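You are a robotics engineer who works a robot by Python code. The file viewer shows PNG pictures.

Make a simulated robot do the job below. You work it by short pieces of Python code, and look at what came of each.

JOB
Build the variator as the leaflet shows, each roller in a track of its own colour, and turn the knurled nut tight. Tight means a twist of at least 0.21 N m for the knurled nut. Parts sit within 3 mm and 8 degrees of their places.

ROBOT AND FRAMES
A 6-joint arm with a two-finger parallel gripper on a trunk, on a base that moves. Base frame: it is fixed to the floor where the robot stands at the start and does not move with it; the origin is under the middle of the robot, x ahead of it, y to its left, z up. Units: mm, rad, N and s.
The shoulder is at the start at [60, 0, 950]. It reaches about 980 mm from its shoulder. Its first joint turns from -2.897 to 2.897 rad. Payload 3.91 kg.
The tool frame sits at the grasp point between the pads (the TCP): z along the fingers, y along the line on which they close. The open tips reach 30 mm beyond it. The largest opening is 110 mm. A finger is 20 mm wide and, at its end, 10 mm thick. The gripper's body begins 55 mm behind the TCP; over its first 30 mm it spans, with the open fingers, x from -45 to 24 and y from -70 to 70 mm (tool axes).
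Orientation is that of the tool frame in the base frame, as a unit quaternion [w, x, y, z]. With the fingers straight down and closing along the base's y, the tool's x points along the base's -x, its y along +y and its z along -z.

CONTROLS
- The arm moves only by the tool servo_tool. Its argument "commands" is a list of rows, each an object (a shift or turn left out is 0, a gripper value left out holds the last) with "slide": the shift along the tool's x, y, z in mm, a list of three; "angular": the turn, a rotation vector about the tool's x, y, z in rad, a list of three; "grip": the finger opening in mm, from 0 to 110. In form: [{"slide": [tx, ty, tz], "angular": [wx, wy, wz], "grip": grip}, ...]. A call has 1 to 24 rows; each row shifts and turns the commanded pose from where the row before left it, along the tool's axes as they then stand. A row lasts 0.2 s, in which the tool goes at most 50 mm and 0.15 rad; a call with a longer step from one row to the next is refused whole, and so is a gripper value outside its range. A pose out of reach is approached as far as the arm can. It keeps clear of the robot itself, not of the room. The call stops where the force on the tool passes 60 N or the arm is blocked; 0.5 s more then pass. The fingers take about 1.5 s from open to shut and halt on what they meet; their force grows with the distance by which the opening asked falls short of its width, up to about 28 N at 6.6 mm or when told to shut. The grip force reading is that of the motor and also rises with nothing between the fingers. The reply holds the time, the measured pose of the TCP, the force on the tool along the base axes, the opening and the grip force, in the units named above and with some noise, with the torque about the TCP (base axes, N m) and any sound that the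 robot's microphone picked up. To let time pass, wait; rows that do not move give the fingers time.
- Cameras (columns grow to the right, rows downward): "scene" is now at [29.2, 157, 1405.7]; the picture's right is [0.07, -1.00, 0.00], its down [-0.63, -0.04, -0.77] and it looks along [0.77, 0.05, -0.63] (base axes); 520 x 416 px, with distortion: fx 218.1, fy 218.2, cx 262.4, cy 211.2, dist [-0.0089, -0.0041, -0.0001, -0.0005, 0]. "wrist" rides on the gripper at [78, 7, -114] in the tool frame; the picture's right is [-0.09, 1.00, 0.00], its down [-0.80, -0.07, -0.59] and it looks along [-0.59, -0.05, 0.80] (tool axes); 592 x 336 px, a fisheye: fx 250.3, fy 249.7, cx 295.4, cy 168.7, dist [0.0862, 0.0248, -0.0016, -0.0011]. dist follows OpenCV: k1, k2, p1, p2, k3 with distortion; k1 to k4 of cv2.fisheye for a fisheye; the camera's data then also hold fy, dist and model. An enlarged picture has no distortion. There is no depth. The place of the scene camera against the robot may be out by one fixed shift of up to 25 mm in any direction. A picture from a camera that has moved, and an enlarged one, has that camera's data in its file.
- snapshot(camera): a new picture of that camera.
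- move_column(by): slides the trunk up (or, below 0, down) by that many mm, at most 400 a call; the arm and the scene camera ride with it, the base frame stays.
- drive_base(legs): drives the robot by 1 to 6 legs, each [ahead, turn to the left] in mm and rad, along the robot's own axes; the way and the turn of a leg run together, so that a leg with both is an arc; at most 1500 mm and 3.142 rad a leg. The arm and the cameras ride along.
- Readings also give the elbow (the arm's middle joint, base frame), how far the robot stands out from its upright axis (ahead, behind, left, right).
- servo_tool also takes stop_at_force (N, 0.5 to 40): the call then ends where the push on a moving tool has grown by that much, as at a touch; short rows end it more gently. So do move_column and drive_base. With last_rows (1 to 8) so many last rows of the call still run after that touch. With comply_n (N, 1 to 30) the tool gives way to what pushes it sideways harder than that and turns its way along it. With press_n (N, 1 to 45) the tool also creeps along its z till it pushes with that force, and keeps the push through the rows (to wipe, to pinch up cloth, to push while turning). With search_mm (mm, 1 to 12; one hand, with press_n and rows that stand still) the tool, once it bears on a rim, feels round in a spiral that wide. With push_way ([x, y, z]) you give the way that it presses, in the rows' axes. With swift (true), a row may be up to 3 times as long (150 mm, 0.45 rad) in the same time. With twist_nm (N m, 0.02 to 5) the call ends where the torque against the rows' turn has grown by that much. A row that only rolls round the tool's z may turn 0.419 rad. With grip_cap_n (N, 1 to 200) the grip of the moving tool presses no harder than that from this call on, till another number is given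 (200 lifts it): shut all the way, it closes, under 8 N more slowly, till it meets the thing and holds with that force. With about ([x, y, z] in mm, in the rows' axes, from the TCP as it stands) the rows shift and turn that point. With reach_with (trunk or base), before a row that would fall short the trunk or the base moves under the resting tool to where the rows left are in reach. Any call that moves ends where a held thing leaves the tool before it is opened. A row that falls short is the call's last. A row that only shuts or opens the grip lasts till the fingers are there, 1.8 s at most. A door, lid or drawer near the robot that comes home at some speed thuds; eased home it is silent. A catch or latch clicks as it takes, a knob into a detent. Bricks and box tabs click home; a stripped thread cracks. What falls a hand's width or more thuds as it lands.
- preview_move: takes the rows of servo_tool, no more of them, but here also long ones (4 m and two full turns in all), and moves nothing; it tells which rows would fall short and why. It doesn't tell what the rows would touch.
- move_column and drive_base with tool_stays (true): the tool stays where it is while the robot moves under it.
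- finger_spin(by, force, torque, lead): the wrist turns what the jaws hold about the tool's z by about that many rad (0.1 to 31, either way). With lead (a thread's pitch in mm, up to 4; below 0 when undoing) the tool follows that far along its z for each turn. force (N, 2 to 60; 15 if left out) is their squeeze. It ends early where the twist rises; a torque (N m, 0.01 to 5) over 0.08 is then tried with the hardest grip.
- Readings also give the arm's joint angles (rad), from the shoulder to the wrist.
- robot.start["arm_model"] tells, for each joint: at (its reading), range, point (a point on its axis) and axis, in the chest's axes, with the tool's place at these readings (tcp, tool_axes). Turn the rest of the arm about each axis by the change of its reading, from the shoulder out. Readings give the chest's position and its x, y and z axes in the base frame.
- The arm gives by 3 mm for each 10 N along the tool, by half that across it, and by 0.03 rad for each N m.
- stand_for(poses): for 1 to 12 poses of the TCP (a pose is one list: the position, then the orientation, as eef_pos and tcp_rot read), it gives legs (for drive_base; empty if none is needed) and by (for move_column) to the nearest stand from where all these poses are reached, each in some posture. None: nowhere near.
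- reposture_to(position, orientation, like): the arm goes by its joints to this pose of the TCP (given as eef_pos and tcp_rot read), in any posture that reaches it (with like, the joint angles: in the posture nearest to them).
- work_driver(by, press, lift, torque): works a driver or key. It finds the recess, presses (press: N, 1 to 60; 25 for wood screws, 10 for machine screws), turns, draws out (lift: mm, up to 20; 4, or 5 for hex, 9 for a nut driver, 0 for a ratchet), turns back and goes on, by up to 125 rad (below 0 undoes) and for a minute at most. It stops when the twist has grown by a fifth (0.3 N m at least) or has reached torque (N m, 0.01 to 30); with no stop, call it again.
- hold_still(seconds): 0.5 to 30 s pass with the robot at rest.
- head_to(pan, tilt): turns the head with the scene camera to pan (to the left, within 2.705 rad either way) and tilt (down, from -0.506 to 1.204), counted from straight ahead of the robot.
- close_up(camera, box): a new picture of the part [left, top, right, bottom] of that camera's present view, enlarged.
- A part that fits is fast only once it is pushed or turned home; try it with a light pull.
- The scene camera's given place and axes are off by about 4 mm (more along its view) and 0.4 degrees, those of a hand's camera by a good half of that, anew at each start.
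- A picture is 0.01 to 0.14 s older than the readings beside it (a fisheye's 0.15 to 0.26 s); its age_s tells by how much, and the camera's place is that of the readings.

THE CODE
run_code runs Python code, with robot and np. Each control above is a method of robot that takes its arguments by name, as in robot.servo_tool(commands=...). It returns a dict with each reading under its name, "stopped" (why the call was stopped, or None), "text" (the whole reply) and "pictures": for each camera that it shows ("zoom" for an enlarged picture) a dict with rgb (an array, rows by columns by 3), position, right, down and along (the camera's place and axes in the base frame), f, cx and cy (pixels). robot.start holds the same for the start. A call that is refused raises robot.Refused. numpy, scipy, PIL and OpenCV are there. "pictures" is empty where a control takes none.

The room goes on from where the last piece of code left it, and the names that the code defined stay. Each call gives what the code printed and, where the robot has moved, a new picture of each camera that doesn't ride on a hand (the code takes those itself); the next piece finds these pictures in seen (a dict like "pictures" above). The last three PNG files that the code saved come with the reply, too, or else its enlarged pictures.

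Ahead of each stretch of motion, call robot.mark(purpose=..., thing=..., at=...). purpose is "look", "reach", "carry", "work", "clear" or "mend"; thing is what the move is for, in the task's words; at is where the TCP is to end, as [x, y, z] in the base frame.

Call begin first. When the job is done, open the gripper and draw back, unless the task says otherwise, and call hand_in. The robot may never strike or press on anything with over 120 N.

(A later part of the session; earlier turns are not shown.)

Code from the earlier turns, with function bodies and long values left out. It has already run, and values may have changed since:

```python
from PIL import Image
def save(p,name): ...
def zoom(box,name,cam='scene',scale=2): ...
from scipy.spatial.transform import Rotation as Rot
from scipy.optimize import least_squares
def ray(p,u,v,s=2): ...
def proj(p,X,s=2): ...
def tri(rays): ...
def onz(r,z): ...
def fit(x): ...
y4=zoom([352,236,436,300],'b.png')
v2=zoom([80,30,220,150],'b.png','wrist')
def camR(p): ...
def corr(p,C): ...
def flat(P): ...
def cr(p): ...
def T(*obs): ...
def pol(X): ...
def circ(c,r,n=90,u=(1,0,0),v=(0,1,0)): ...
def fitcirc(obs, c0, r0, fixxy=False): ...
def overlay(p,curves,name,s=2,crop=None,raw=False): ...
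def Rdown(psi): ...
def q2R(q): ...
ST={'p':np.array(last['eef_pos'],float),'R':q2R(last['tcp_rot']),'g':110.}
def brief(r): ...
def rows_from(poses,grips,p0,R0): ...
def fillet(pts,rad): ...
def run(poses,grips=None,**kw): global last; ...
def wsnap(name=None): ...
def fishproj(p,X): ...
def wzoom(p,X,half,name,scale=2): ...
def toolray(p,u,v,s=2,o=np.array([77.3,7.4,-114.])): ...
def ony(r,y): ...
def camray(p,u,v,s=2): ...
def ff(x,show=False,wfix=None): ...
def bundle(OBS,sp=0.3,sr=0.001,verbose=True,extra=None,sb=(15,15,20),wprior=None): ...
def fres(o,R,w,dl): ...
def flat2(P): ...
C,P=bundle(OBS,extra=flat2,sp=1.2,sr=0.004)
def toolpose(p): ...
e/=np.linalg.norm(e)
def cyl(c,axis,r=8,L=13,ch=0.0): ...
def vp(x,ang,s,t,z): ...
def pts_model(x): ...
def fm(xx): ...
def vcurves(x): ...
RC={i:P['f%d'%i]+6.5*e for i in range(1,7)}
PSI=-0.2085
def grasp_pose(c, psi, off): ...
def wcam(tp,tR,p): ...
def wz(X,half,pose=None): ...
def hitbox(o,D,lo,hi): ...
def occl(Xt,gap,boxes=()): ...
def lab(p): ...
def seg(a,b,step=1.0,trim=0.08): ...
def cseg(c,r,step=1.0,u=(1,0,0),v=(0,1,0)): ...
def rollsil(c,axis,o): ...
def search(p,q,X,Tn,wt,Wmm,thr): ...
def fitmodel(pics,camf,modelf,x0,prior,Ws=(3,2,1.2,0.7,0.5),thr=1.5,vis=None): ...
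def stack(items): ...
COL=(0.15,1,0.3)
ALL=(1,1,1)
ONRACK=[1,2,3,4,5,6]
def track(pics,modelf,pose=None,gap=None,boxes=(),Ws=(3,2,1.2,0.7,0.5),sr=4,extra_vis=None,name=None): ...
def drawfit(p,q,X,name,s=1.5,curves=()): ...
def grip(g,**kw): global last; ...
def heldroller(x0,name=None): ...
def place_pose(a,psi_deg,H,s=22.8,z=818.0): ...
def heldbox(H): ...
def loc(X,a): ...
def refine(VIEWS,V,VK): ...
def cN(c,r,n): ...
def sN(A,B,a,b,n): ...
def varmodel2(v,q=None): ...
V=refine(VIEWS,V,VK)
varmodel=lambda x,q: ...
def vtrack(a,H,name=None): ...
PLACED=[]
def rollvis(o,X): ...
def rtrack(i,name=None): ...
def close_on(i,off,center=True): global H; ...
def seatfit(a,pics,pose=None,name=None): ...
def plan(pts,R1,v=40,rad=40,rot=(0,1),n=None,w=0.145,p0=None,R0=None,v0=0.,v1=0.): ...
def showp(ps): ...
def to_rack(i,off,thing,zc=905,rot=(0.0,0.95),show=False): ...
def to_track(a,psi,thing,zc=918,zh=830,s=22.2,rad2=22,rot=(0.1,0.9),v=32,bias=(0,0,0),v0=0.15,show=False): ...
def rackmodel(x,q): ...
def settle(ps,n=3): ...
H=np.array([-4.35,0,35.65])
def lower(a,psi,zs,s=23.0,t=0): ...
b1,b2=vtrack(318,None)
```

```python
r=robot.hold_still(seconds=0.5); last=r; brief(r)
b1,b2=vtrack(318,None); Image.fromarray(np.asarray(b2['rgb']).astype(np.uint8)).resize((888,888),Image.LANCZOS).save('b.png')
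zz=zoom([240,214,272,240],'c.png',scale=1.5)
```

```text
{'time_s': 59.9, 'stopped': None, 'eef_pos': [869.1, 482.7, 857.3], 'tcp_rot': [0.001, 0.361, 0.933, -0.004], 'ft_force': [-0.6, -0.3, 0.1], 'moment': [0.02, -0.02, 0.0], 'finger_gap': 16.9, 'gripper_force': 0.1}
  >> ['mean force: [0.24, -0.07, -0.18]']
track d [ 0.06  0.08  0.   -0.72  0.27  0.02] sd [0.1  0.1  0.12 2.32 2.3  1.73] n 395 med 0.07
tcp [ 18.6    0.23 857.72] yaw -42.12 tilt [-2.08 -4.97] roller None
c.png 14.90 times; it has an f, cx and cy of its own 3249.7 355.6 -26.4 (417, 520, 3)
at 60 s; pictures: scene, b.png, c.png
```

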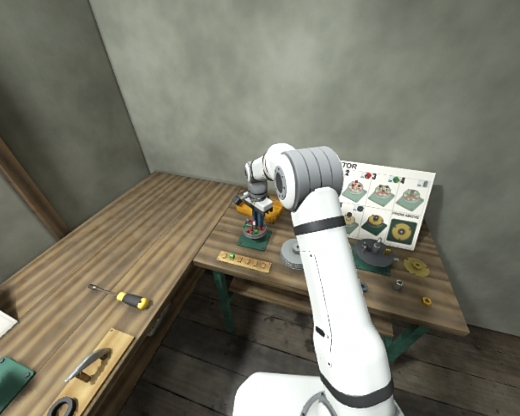

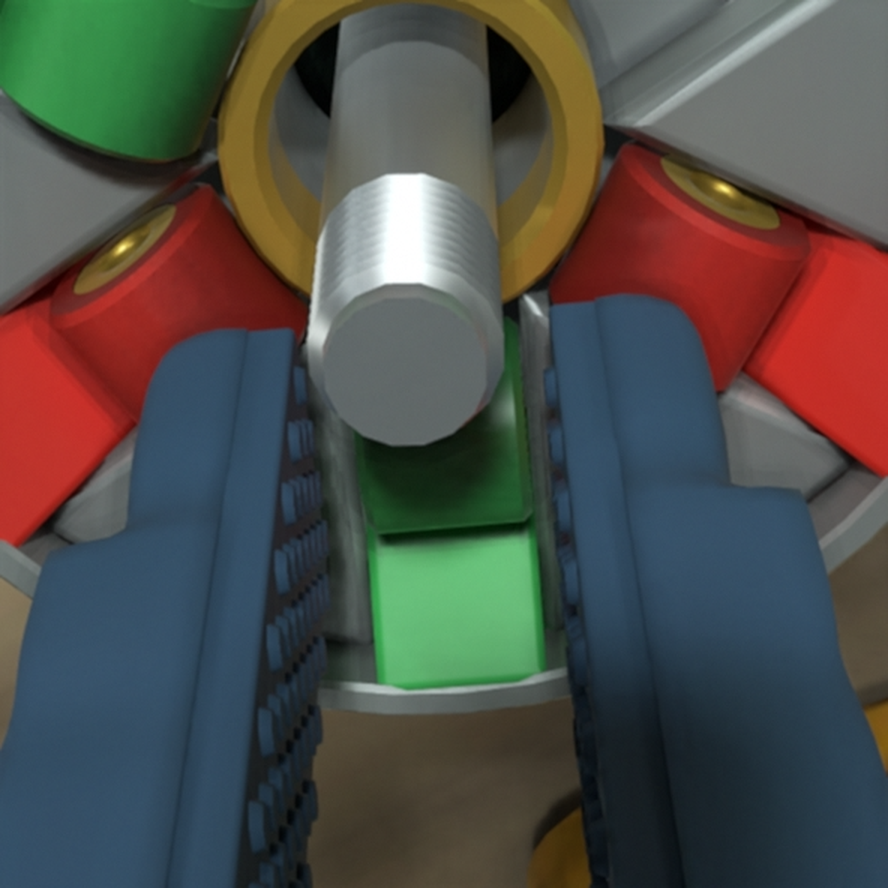

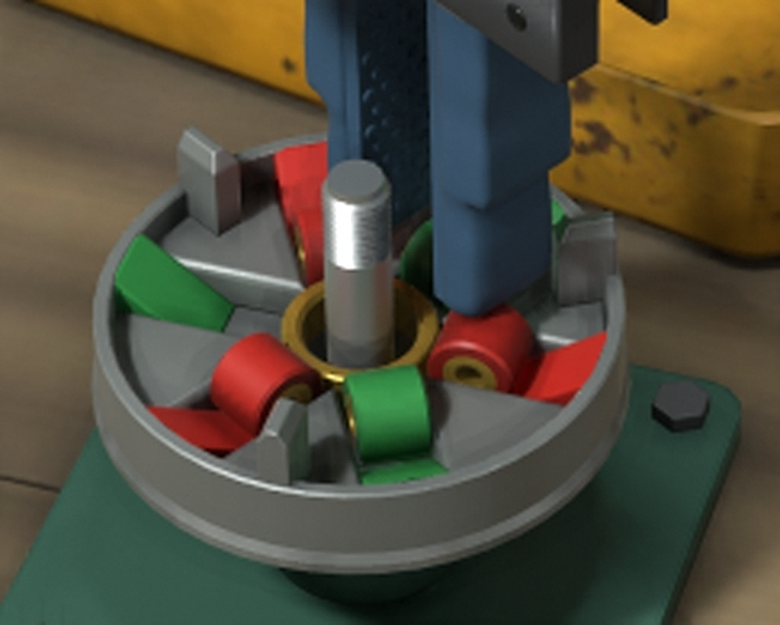

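```python
to_rack(2,[4.7,0,36.8],'third green roller',zc=912)
def rackmodel(x,q):
    it=[(rollsil(RC[i],e,q['position']),COL) for i in ONRACK]
    it+=[(cseg(P[k],2.75,0.35),ALL) for k in ('screwL','screwR')]
    return stack(it)
h=rtrack(2,'a.png')
```

```text
870 486 863 (-42); 870 486 876 (-42); 870 486 899 (-40); 851 498 910 (-35); 823 516 907 (-31); 795 534 903 (-26); 767 552 897 (-22); 747 565 876 (-17); 742 568 850 (-13); 742 568 833 (-12); 742 568 824 (-12); 742 568 819 (-12)
{'time_s': 62.9, 'stopped': None, 'eef_pos': [739.2, 564.7, 820.3], 'tcp_rot': [0.002, 0.104, 0.995, 0.002], 'ft_force': [-0.8, 0.0, -1.2], 'moment': [0.02, -0.03, 0.01], 'finger_gap': 21.1, 'gripper_force': 0.1}
  >> ['mean force: [0.57, -0.19, -0.09]', "joints allow a turn about the tool's z of: [2.094, -3.665]"]
  rows 14 meas-cmd [-3.01 -3.49  1.5 ] [ 3.56 -4.39  0.21]
track d [-1.99 -1.81  0.93  6.29 -2.01  3.31] sd [0.2  0.07 0.22 1.46 3.73 0.98] n 324 med 0.10
roller in tool [ 3.15  1.94 37.74] rot [ 6.29 -2.01  3.31]
at 63 s; pictures: scene, a.png
```

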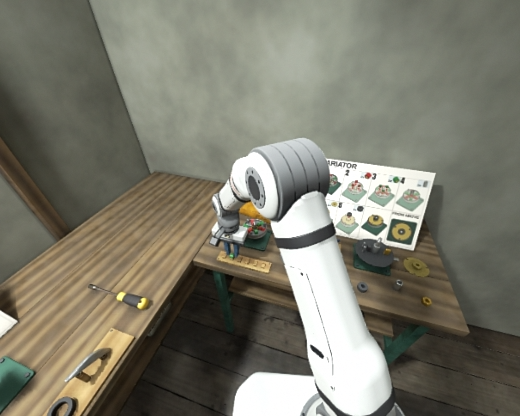

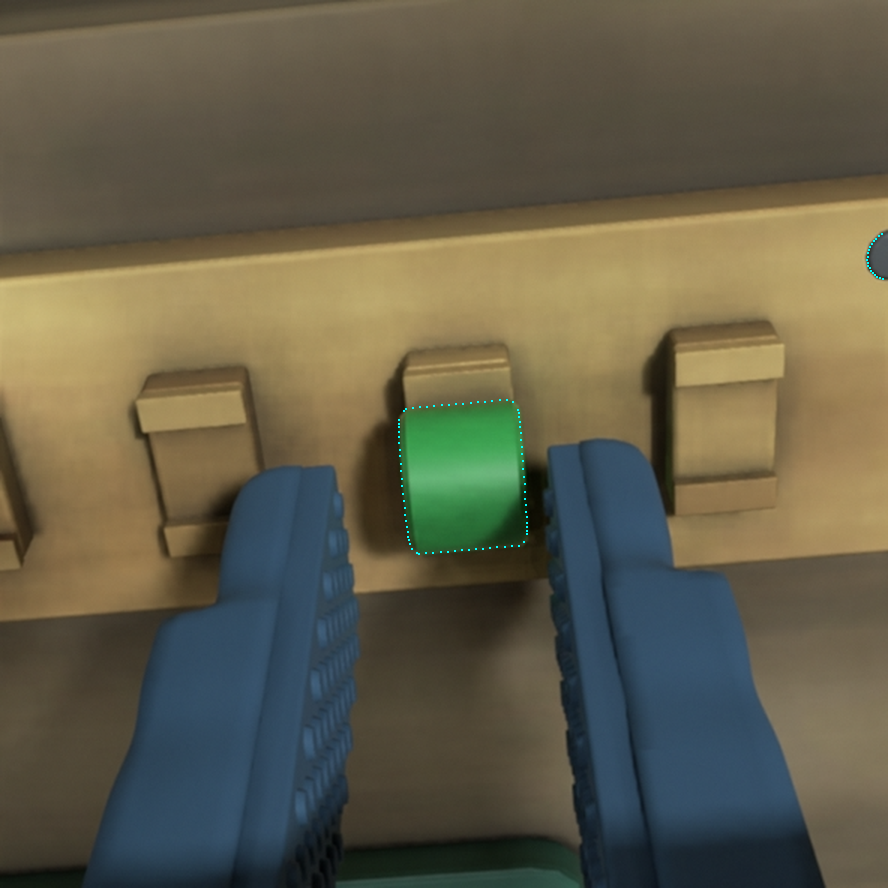

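```python
gp,gR=grasp_pose(RC[2],PSI,[4,0,35.9]); run([(gp,ST['R'])]*3,[None,None,0]); ONRACK.remove(2)
def rtrack2(i):
    pics=[wz(P['screwL'],45),wz(P['screwR'],60)]
    tp,tR=track(pics,rackmodel,Ws=(2,1.2,0.7,0.5),sr=2); ST['p'],ST['R']=tp,tR
    h=tR.T@(RC[i]-tp); print('roller in tool',h); return h
h=rtrack2(2); h[1]=0; H=heldroller(h,'a.png')
```

```text
{'time_s': 64.0, 'stopped': None, 'eef_pos': [739.7, 567.6, 818.1], 'tcp_rot': [0.001, 0.104, 0.995, 0.002], 'ft_force': [-0.4, 0.5, -0.1], 'moment': [-0.02, 0.02, 0.0], 'finger_gap': 12.0, 'gripper_force': 28.0}
  >> ['mean force: [-0.22, 0.25, 0.19]', "joints allow a turn about the tool's z of: [2.094, -3.665]"]
  rows 3 meas-cmd [-1.83 -0.74  0.2 ] [-2.51 -0.39 -3.1 ]
track d [ 0.42  0.76 -0.27  0.02  0.05 -0.19] sd [0.18 0.19 0.26 1.88 2.   1.09] n 98 med 0.14
roller in tool [ 4.28 -1.05 35.62]
held [ 4.19 -0.   35.56 -1.9  -0.91] [ 0.36  0.1   0.75 23.69 28.55] 27 0.05
at 64 s; pictures: scene, a.png
```

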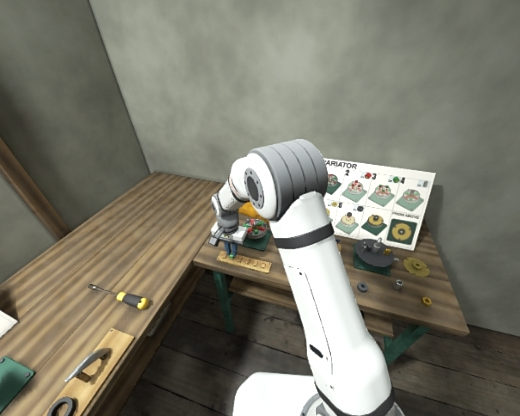

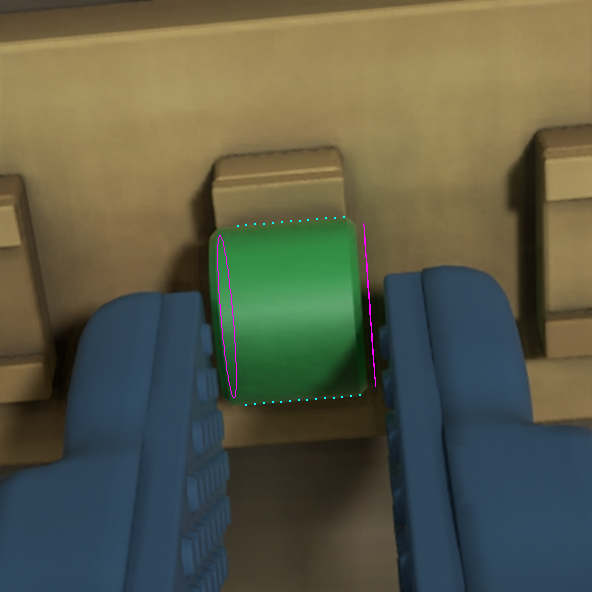

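```python
H=np.array([4.2,0,35.6])
ps=to_track(78,-102,'third green roller',zc=915,zh=829.5,s=22.2,v0=0.4,rot=(0.12,0.95))
b1,b2=vtrack(78,H,'a.png'); H2=heldroller(H,'b.png')
```

```text
742 569 826 (-12); 742 569 837 (-12); 743 569 851 (-16); 745 568 867 (-24); 752 565 883 (-32); 763 560 897 (-40); 777 553 906 (-49); 794 546 910 (-57); 810 538 912 (-65); 827 530 913 (-73); 844 523 914 (-82); 856 517 907 (-90); 860 516 895 (-98); 860 515 885 (-102); 860 515 877 (-102); 860 515 869 (-102); 860 515 865 (-102)
{'time_s': 68.1, 'stopped': None, 'eef_pos': [858.2, 514.6, 864.9], 'tcp_rot': [0.001, 0.78, 0.626, 0.0], 'ft_force': [-0.1, -0.2, -0.4], 'moment': [0.01, 0.0, 0.0], 'finger_gap': 11.9, 'gripper_force': 27.6}
  >> ['mean force: [0.25, 0.06, -0.36]', "joints allow a turn about the tool's z of: [0.698, -5.061]"]
  rows 20 meas-cmd [-1.59 -0.9  -0.2 ] [-1.56 -1.25 -3.53]
track d [ 0.4   1.18 -0.19 -0.78 -2.25 -3.35] sd [0.14 0.14 0.21 3.23 2.74 1.82] n 298 med 0.08
tcp [ 19.23  -0.14 864.91] yaw -102.19 tilt [ 2.25 -0.79] roller [ 23.42  -0.24 829.31]
held [ 4.2  -0.   35.67  1.7   0.93] [ 0.35  0.1   0.74 22.91 28.46] 28 0.02
at 68 s; pictures: scene, a.png, b.png
```

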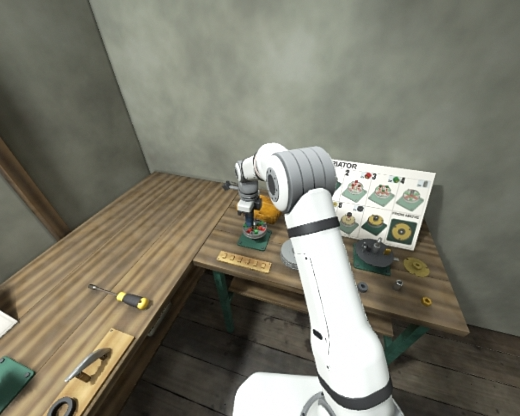

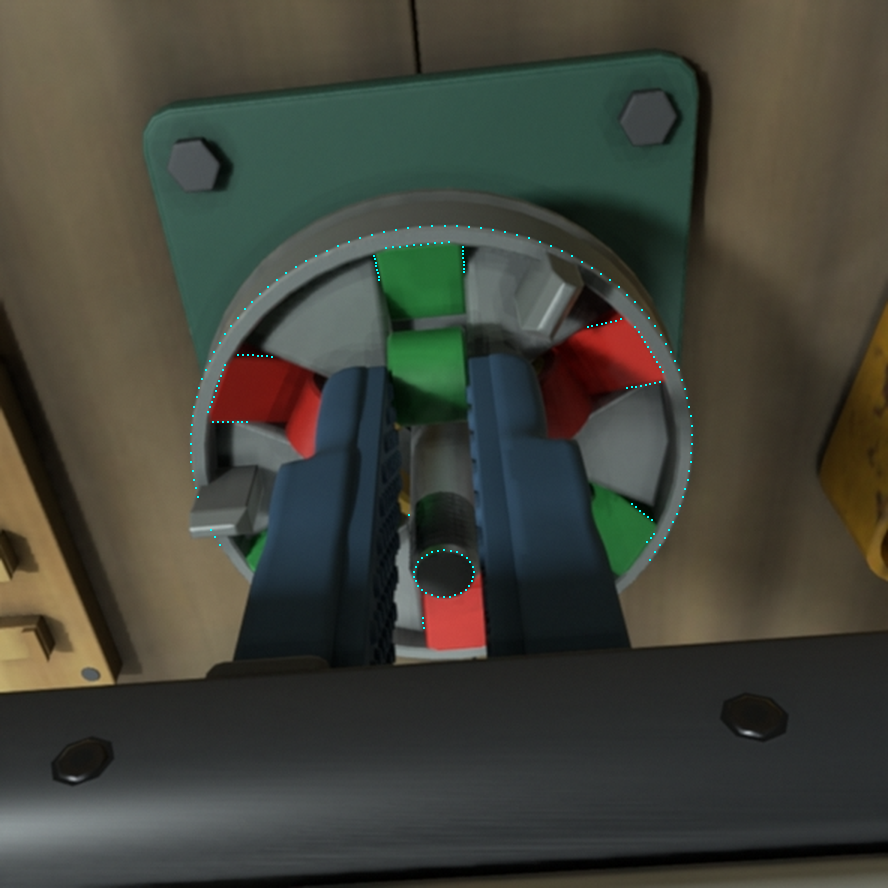

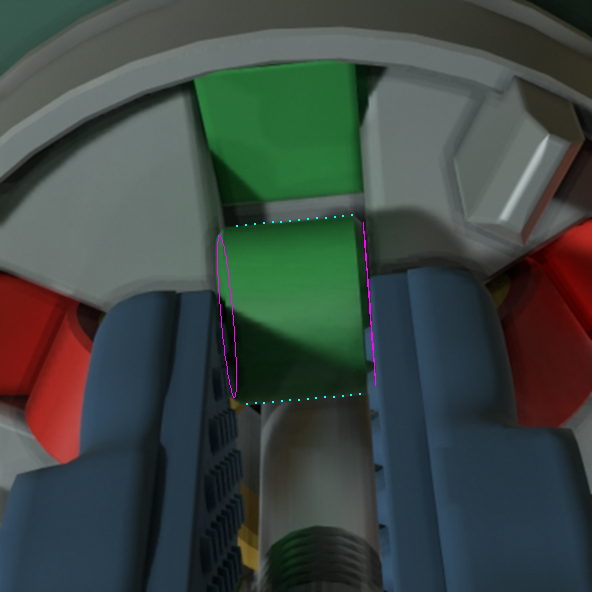

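```python
b1,b2=lower(78,-102,[827.3,824.7,823.1],s=22.4,t=0.05)
```

```text
{'time_s': 69.3, 'stopped': None, 'eef_pos': [857.4, 513.5, 858.7], 'tcp_rot': [0.001, 0.78, 0.626, 0.0], 'ft_force': [-0.8, 0.2, -0.3], 'moment': [0.02, -0.03, 0.01], 'finger_gap': 11.9, 'gripper_force': 28.1}
  >> ['mean force: [0.41, 0.13, -0.26]', "joints allow a turn about the tool's z of: [0.698, -5.061]"]
  rows 5 meas-cmd [-2.39 -2.2   0.  ] [-1.56 -1.25 -3.53]
track d [-0.27 -0.05  0.09 -0.61 -2.29 -2.9 ] sd [0.12 0.12 0.21 3.2  2.75 1.92] n 293 med 0.08
tcp [ 18.09   0.31 858.79] yaw -102.17 tilt [ 2.29 -0.61] roller [ 22.29   0.21 823.19]
at 69 s; pictures: scene, a.png
```

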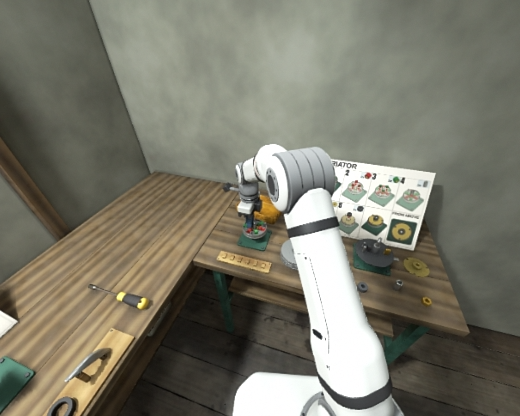

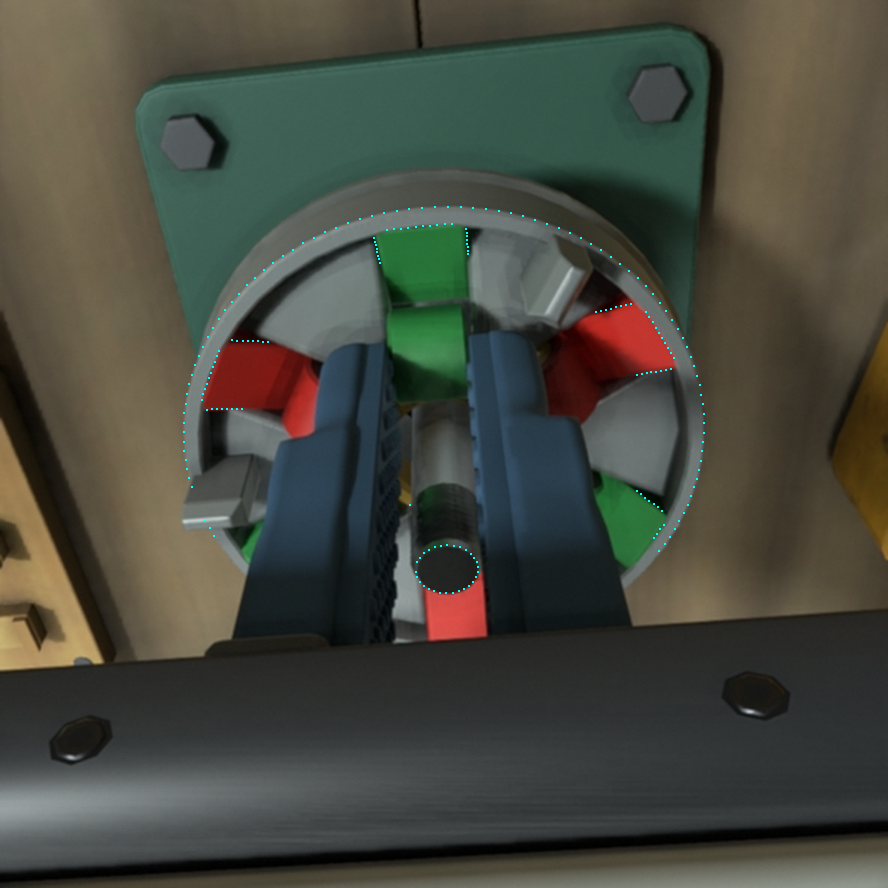

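```python
robot.mark(purpose='clear',thing='third green roller',at=(ST['p']+[0,0,50]).tolist())
r=robot.servo_tool(commands=[{'grip':16.5},{}]); last=r; brief(r); PLACED.append(78)
b1,b2=vtrack(78,None); Image.fromarray(np.asarray(b2['rgb']).astype(np.uint8)).save('b.png'); seatfit(78,[b2])
ZT=758.2
def vcyl(c,r,z0,z1): return [circ([c[0],c[1],z0],r),circ([c[0],c[1],z1],r)]
cv=vcyl(P['sleeve'],10,ZT,P['sleeve'][2])+[circ(P['sleeve'],6.5)]+vcyl(P['knurl'],17,ZT,P['knurl'][2])+[circ(P['knurl'],6)]+vcyl(P['plate'],15,ZT+4,P['plate'][2])+[circ(P['plate'],6.3),circ([*P['plate'][:2],ZT+2],42.5)]
overlay(v2,cv,'a.png',3,(350,500,1700,1560)); overlay(y4,cv,'c.png',3,(50,380,1500,1120))
```

```text
{'time_s': 70.3, 'stopped': None, 'eef_pos': [857.6, 513.5, 858.5], 'tcp_rot': [0.001, 0.78, 0.626, 0.0], 'ft_force': [-0.6, 0.4, -0.6], 'moment': [-0.02, 0.0, -0.04], 'finger_gap': 16.9, 'gripper_force': 0.0}
  >> ['mean force: [0.12, 0.08, 0.11]', "joints allow a turn about the tool's z of: [0.698, -5.061]"]
track d [ 0.42  0.06 -0.75 -0.26 -1.28 -0.56] sd [0.12 0.13 0.21 3.37 2.88 2.05] n 282 med 0.09
tcp [ 18.24  -0.09 858.04] yaw -102.20 tilt [ 3.57 -0.88] roller None
seat 78 [ 22.39  -0.08 818.18] [0.74 0.12 1.36] 59 0.10
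at 70 s; pictures: scene, b.png, a.png, c.png
```

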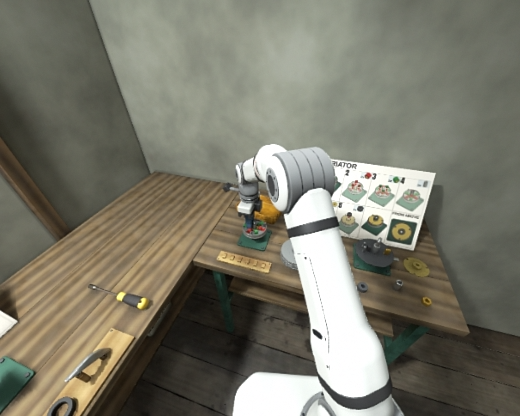

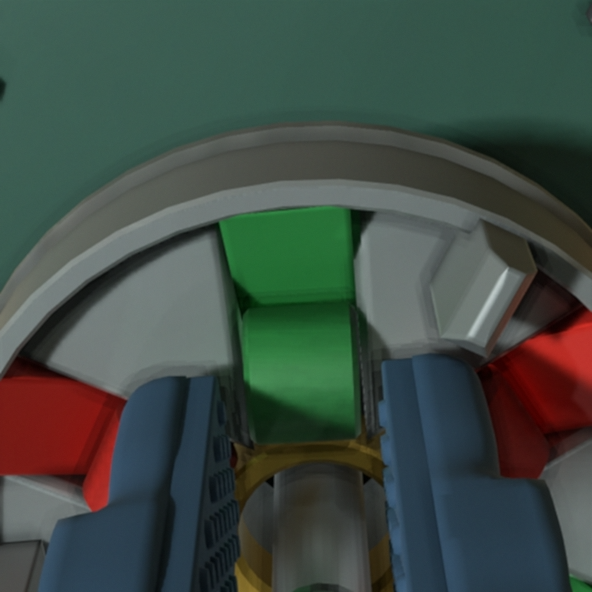

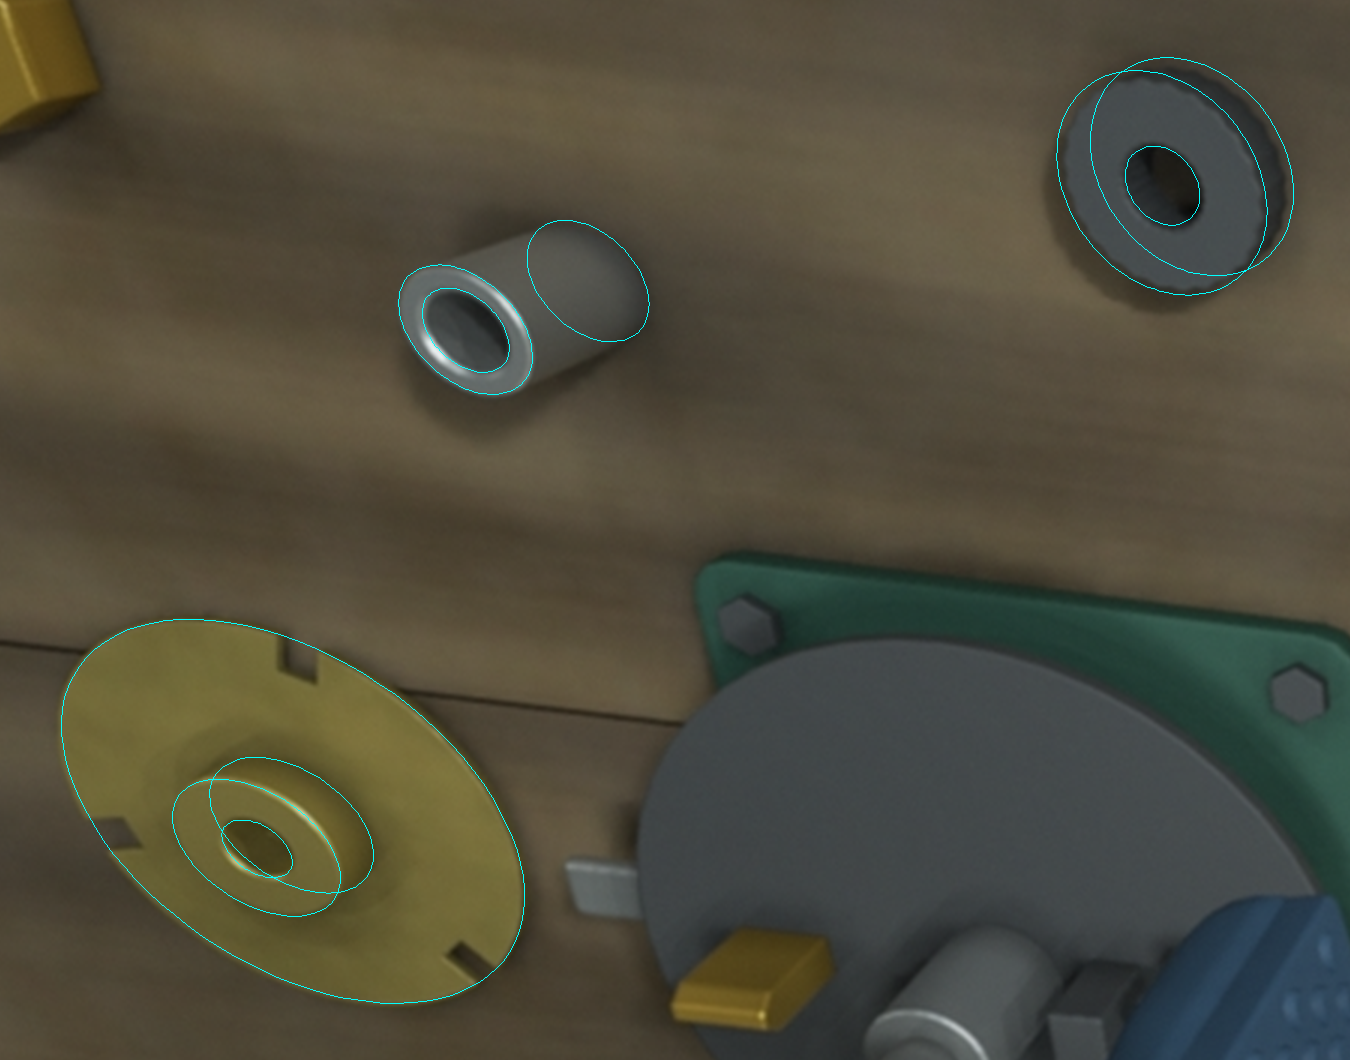

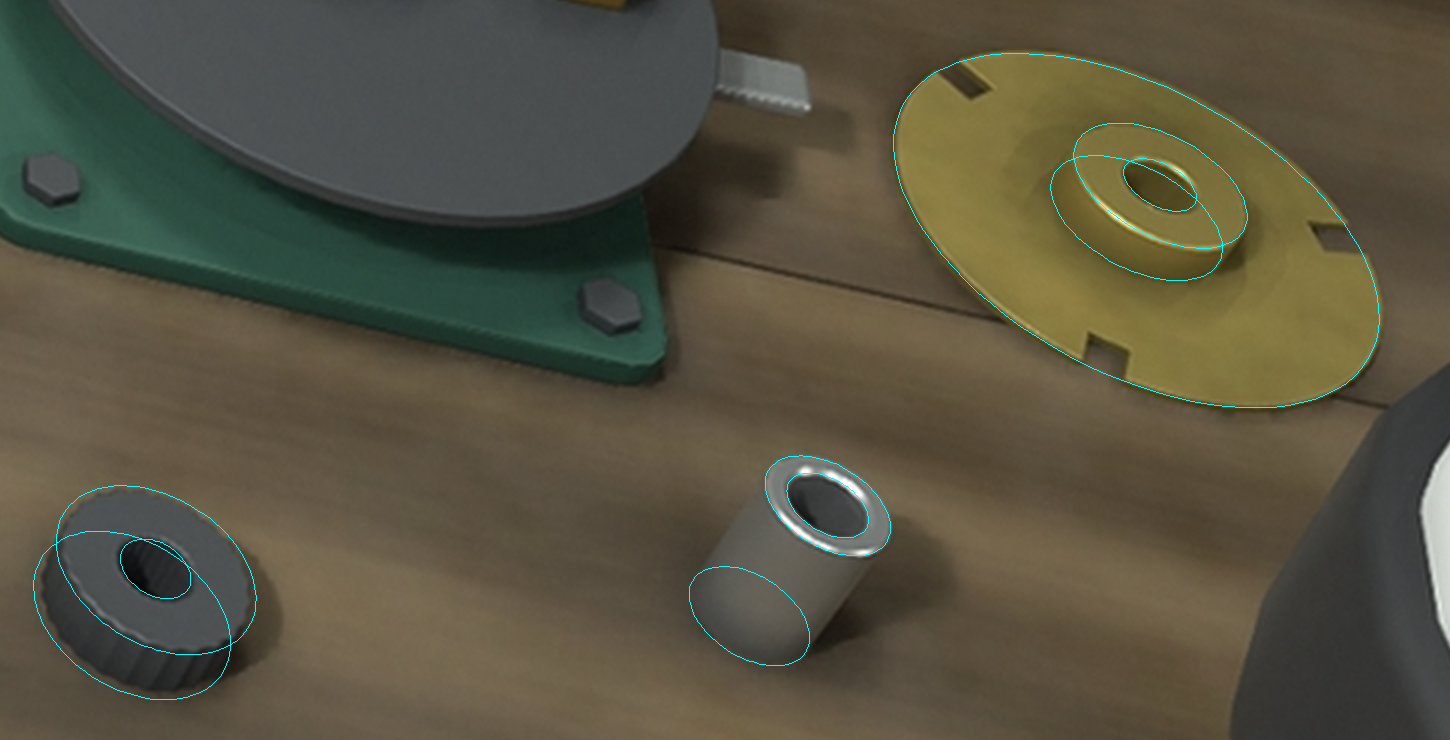

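```python
SL=P['sleeve'].copy(); p0=ST['p']; R1=Rdown(PSI)
up=[(p0+[0,0,dz],ST['R']) for dz in (5,18)]
ps=up+plan([[p0[0],p0[1],925],[SL[0],SL[1],925],[SL[0],SL[1],858]],R1,v=47,rad=[22,60],rot=(0.03,0.9),p0=up[-1][0],v0=0.45)
showp(ps); print(len(ps))
gs=[None if (p[2]<885 and np.hypot(*(p-p0)[:2])<10) else 34 for p,R in ps]
pv=robot.preview_move(commands=rows_from(ps,gs,ST['p'],ST['R'])); print(pv['text'])
```

```text
860 516 863 (-102); 860 516 876 (-102); 860 516 899 (-102); 856 506 923 (-99); 845 476 925 (-93); 832 441 925 (-86); 817 402 925 (-79); 801 360 925 (-73); 784 317 925 (-66); 768 274 925 (-60); 752 232 925 (-53); 736 189 925 (-47); 719 146 925 (-40); 703 103 925 (-33); 687 61 925 (-27); 674 27 917 (-20); 667 9 895 (-14); 666 5 875 (-12); 666 4 862 (-12); 666 4 858 (-12)
20
every row is in reach
at 70 s; pictures: scene
```

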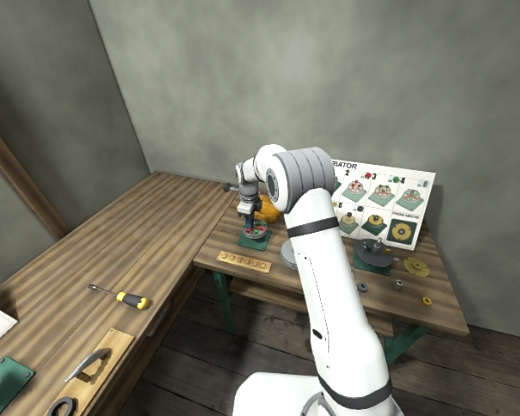

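```python
robot.mark(purpose='reach',thing='steel sleeve',at=[SL[0],SL[1],816])
run(settle(ps,3),gs+[34]*3)
W5=wsnap('a.png')
c1=wz(SL+[0,0,-10],70); c2=wz(P['plate'],85); c3=wz(P['knurl'],70)
for p,n in ((c1,'b.png'),(c2,'c.png')): Image.fromarray(np.asarray(p['rgb']).astype(np.uint8)).resize((888,888),Image.LANCZOS).save(n)
```

```text
{'time_s': 75.0, 'stopped': None, 'eef_pos': [663.4, 0.0, 862.6], 'tcp_rot': [0.0, 0.101, 0.995, -0.003], 'ft_force': [0.8, -0.4, -0.2], 'moment': [0.01, -0.02, 0.03], 'finger_gap': 33.8, 'gripper_force': 0.0}
  >> ['mean force: [0.2, 0.26, 0.01]', "joints allow a turn about the tool's z of: [3.316, -2.618]"]
  rows 23 meas-cmd [-2.22 -4.35  4.6 ] [-5.97  0.62  6.18]
w5 cam in tool [  77.32    7.85 -113.1 ] [-0.481, -0.5221, 1.5988]
at 75 s; pictures: scene, a.png, b.png, c.png
```

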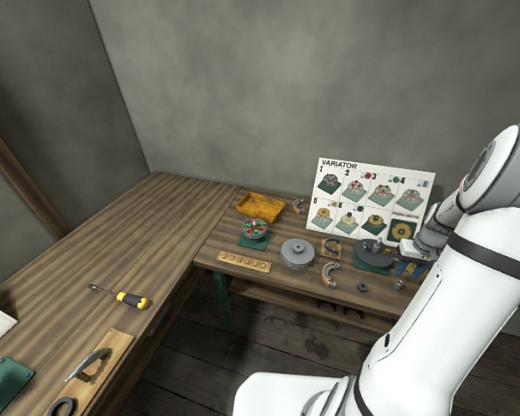

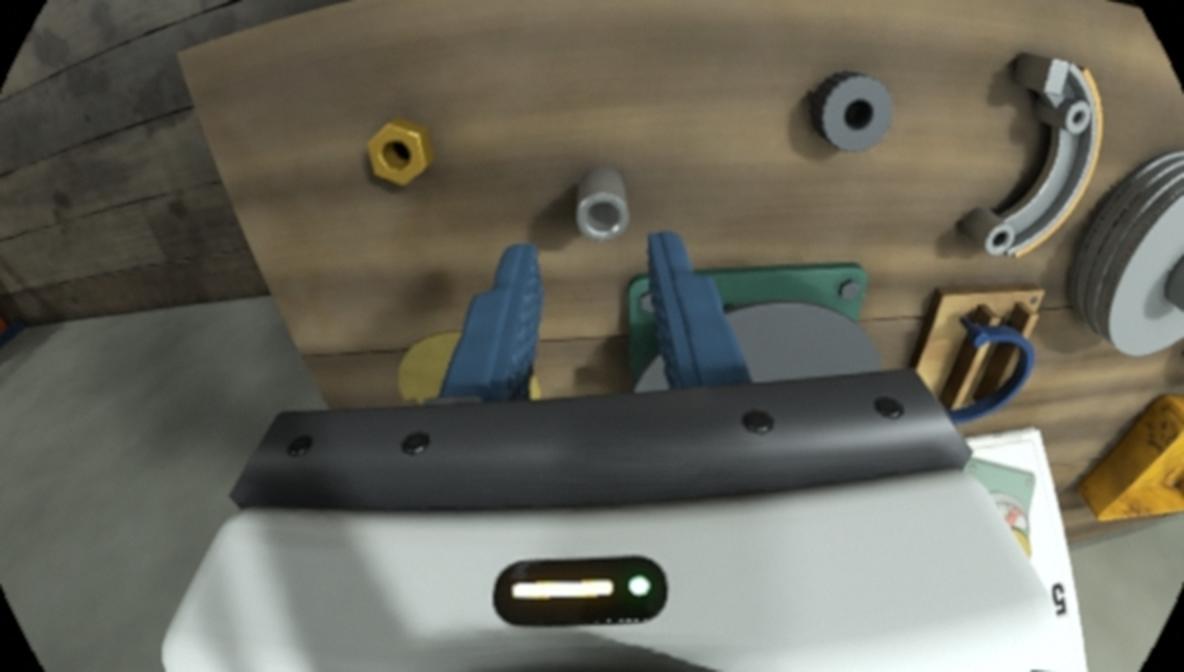

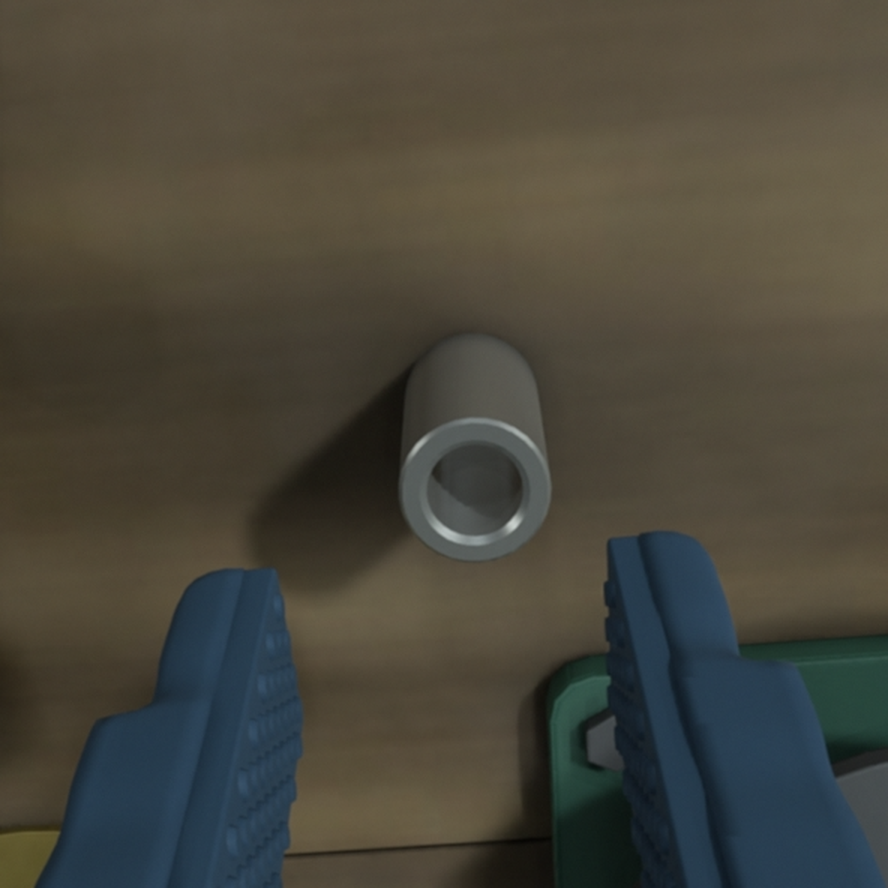

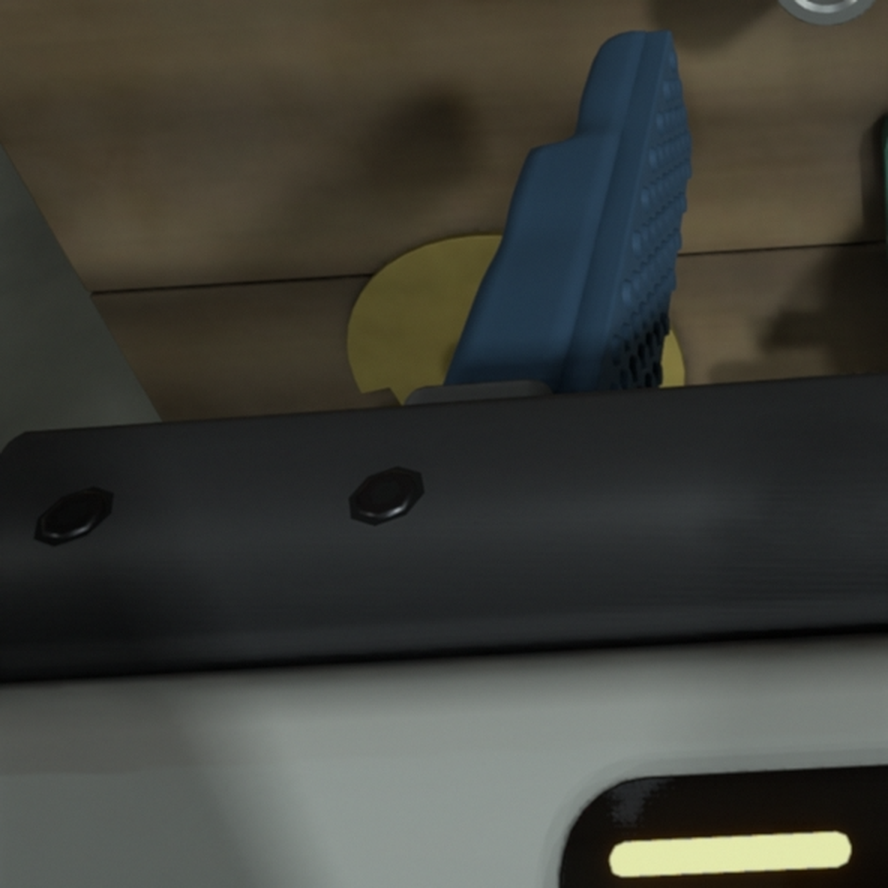

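```python
zz=zoom([238,212,274,241],'c.png',scale=1.5)
d1=wz(P['hex'],45); d2=wz(P['knurl'],45); d3=wz(P['bolt3'],45); d4=wz(SL+[0,0,-10],45)
def tile(ps,name,s=1):
    im=np.hstack([np.asarray(p['rgb']).astype(np.uint8) for p in ps]); Image.fromarray(im).save(name)
tile([d1,d2],'a.png'); tile([d3,d4],'b.png')
```

```text
c.png 14.37 times; it has an f, cx and cy of its own 3134.0 351.5 -11.3 (417, 520, 3)
at 75 s; pictures: c.png, a.png, b.png
```

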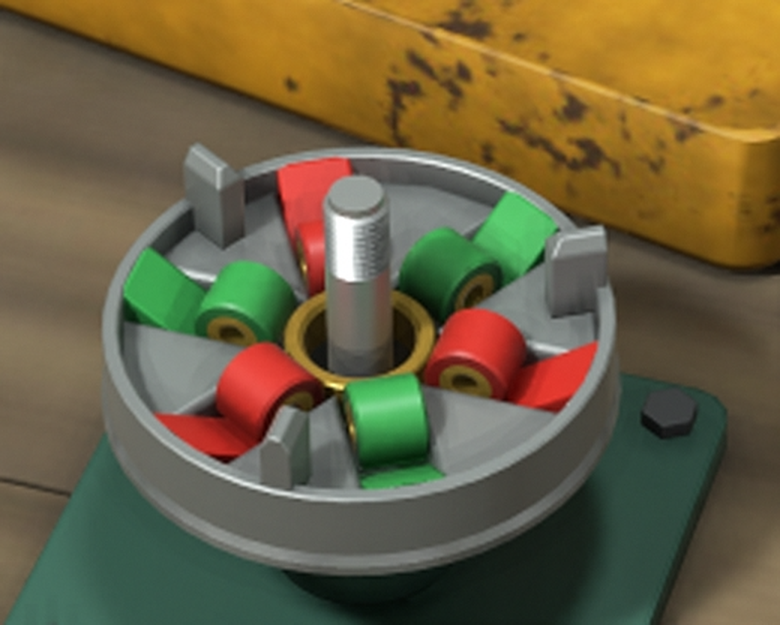

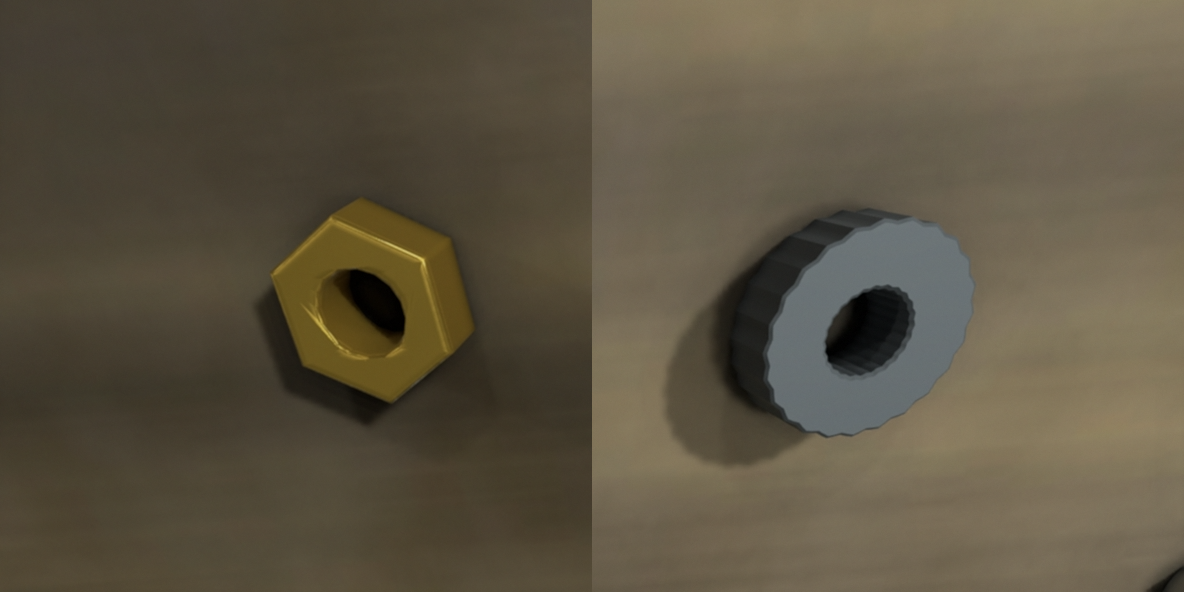

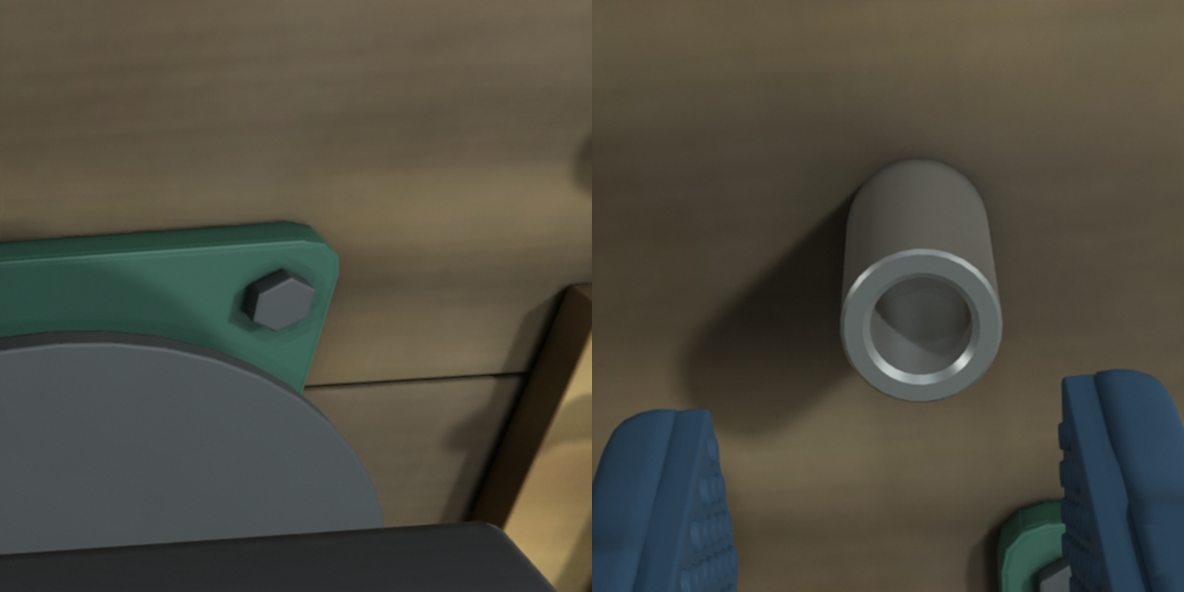

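```python
def pnp(obs,pose=None,sr=3):
    tp,tR=pose or (ST['p'],ST['R'])
    def ps(x): return tp+x[:3],Rot.from_rotvec(x[3:]*1e-3).as_matrix()@tR
    def f(x): return np.r_[np.concatenate([(proj(wcam(*ps(x),p),X,1)[0]-[u,v])/1.5 for p,X,u,v in obs]),x[:3]/6,x[3:]/sr]
    s=least_squares(f,np.zeros(6)); print('pnp',s.x,'res',s.fun[:-6]*1.5); return ps(s.x)
tp,tR=pnp([(d1,P['hex'],362,313),(d2,P['knurl'],277.5,331),(d3,P['bolt3'],283,303.5),(d4,SL,329.3,326.5)]); ST['p'],ST['R']=tp,tR
q=wcam(tp,tR,d4); SL=onz(ray(q,329.3,326.5,1),SL[2]); print(tp,SL,tR.T@(SL-tp))
for uv in [(248.5,326),(410.5,326),(278.5,326),(380.5,326),(327,158)]:
    print(uv,np.hypot(*(onz(ray(q,*uv,1),SL[2]-0.6)-SL)[:2]))
# height from the bottom silhouette
for zb in (756,758,760): print(zb,np.hypot(*(onz(ray(q,327,158,1),zb+0.6)-SL)[:2]))
q=wcam(tp,tR,d2); KN=onz(ray(q,277.5,331,1),P['knurl'][2]); print('knurl',KN,[round(float(np.hypot(*(onz(ray(q,*uv,1),KN[2]-.3)-KN)[:2])),2) for uv in [(382,290),(232,437),(172,357),(320,217),(233,350),(323,312)]])
```

```text
pnp [-0.5  -3.5   3.91 -3.38  1.45  7.1 ] res [-0.92  1.37 -0.47  0.17  0.63 -1.29  0.65 -0.34]
[665.12   0.85 861.91] [665.64   4.26 793.83] [ 0.12  3.69 68.07]
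(248.5, 326) 9.986951564461982
(410.5, 326) 10.059037256996627
(278.5, 326) 6.2755377237674494
(380.5, 326) 6.349382248668135
(327, 158) 20.32772940885891
756 9.04868251148307
758 9.663444039438538
760 10.27845799962857
knurl [656.46 117.28 773.04] [15.79, 16.58, 16.27, 15.88, 6.75, 7.03]
at 75 s; pictures: none, as the robot has not moved
```

```python
gp,gR=grasp_pose(SL,PSI,[0,0,20.5])
run(settle(plan([gp+[0,0,22],gp],gR,v=16,rad=14),2))
def vsil(c,r,z0,z1,o,n=14):
    d=np.array(o)[:2]-c[:2]; L=np.linalg.norm(d); a0=np.arctan2(d[1],d[0]); da=np.arccos(min(1,r/L)); it=[]
    for a in (a0+da,a0-da):
        xy=c[:2]+r*np.array([np.cos(a),np.sin(a)]); it.append(sN(np.r_[xy,z0],np.r_[xy,z1],0.05,0.95,n))
    return it,a0,da
def arc(c,r,a0,a1,n):
    t=np.linspace(a0,a1,n); return np.array(c)+r*np.stack([np.cos(t),np.sin(t),0*t],1),np.stack([-np.sin(t),np.cos(t),0*t],1)
def sleevemodel(q,c=np.zeros(3)):
    it,a0,da=vsil(c,10,c[2]-34.4,c[2]-0.6,q['position'])
    it+=[arc(c+[0,0,-0.5],10,a0+da,a0+2*np.pi-da,40),arc(c+[0,0,-34.5],10,a0-da,a0+da,30),arc(c+[0,0,-0.9],6.3,a0+da,a0+2*np.pi-da,30)]
    return stack([(a,ALL) for a in it])
def inhand(modf,x0,sig,name=None,half=48,centre=(0,0,12),Ws=(1.5,1,0.5),tilt=8,yaw0=0.,syaw=0.01,box=None):
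    # part frame: z up; in the tool frame it is turned over. x = place(3), tilt(2), yaw(1) [mrad]
    I=(np.zeros(3),np.eye(3)); p=wz(np.array(x0,float)+centre,half,I); F=np.diag([-1.,1,-1])
    def Q(x): return F@Rot.from_rotvec([x[3]*1e-3,x[4]*1e-3,0]).as_matrix()@Rot.from_rotvec([0,0,yaw0+x[5]*1e-3]).as_matrix()
    def camf(x,p): return wcam(-Q(x).T@x[:3],Q(x).T,p)
    def vis(x,q,X): return ~occl(X@Q(x).T+x[:3],last['finger_gap']+1)
    xx=np.r_[x0,0,0,0]
    x,sd,n,med,data=fitmodel([p],camf,lambda x,q:modf(q),xx,lambda x:(x-xx)/np.r_[sig,tilt,tilt,syaw],Ws=Ws,vis=vis,thr=1.0)
    print('in hand',x,'sd',sd,n,'%.2f'%med)
    if name: drawfit(p,camf(x,p),data[0][1],name,1.5)
    return x,Q(x)
x,Q=inhand(sleevemodel,[0,0,20.5],[1.5,1.5,1.0],'a.png',Ws=(2,1.2,.6))
```

```text
{'time_s': 76.5, 'stopped': None, 'eef_pos': [666.1, 4.5, 815.2], 'tcp_rot': [-0.002, 0.105, 0.994, -0.002], 'ft_force': [0.0, 0.6, -0.3], 'moment': [-0.02, 0.01, 0.01], 'finger_gap': 33.8, 'gripper_force': 0.0}
  >> ['mean force: [0.29, -0.18, 0.05]', "joints allow a turn about the tool's z of: [3.316, -2.618]"]
  rows 7 meas-cmd [0.46 0.24 0.87] [-3.56  4.4  -1.99]
in hand [ 0.98 -0.38 20.94  2.8   2.37  0.  ] sd [0.39 0.09 0.59 4.19 6.27 0.01] 126 0.05
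at 77 s; pictures: scene, a.png
```

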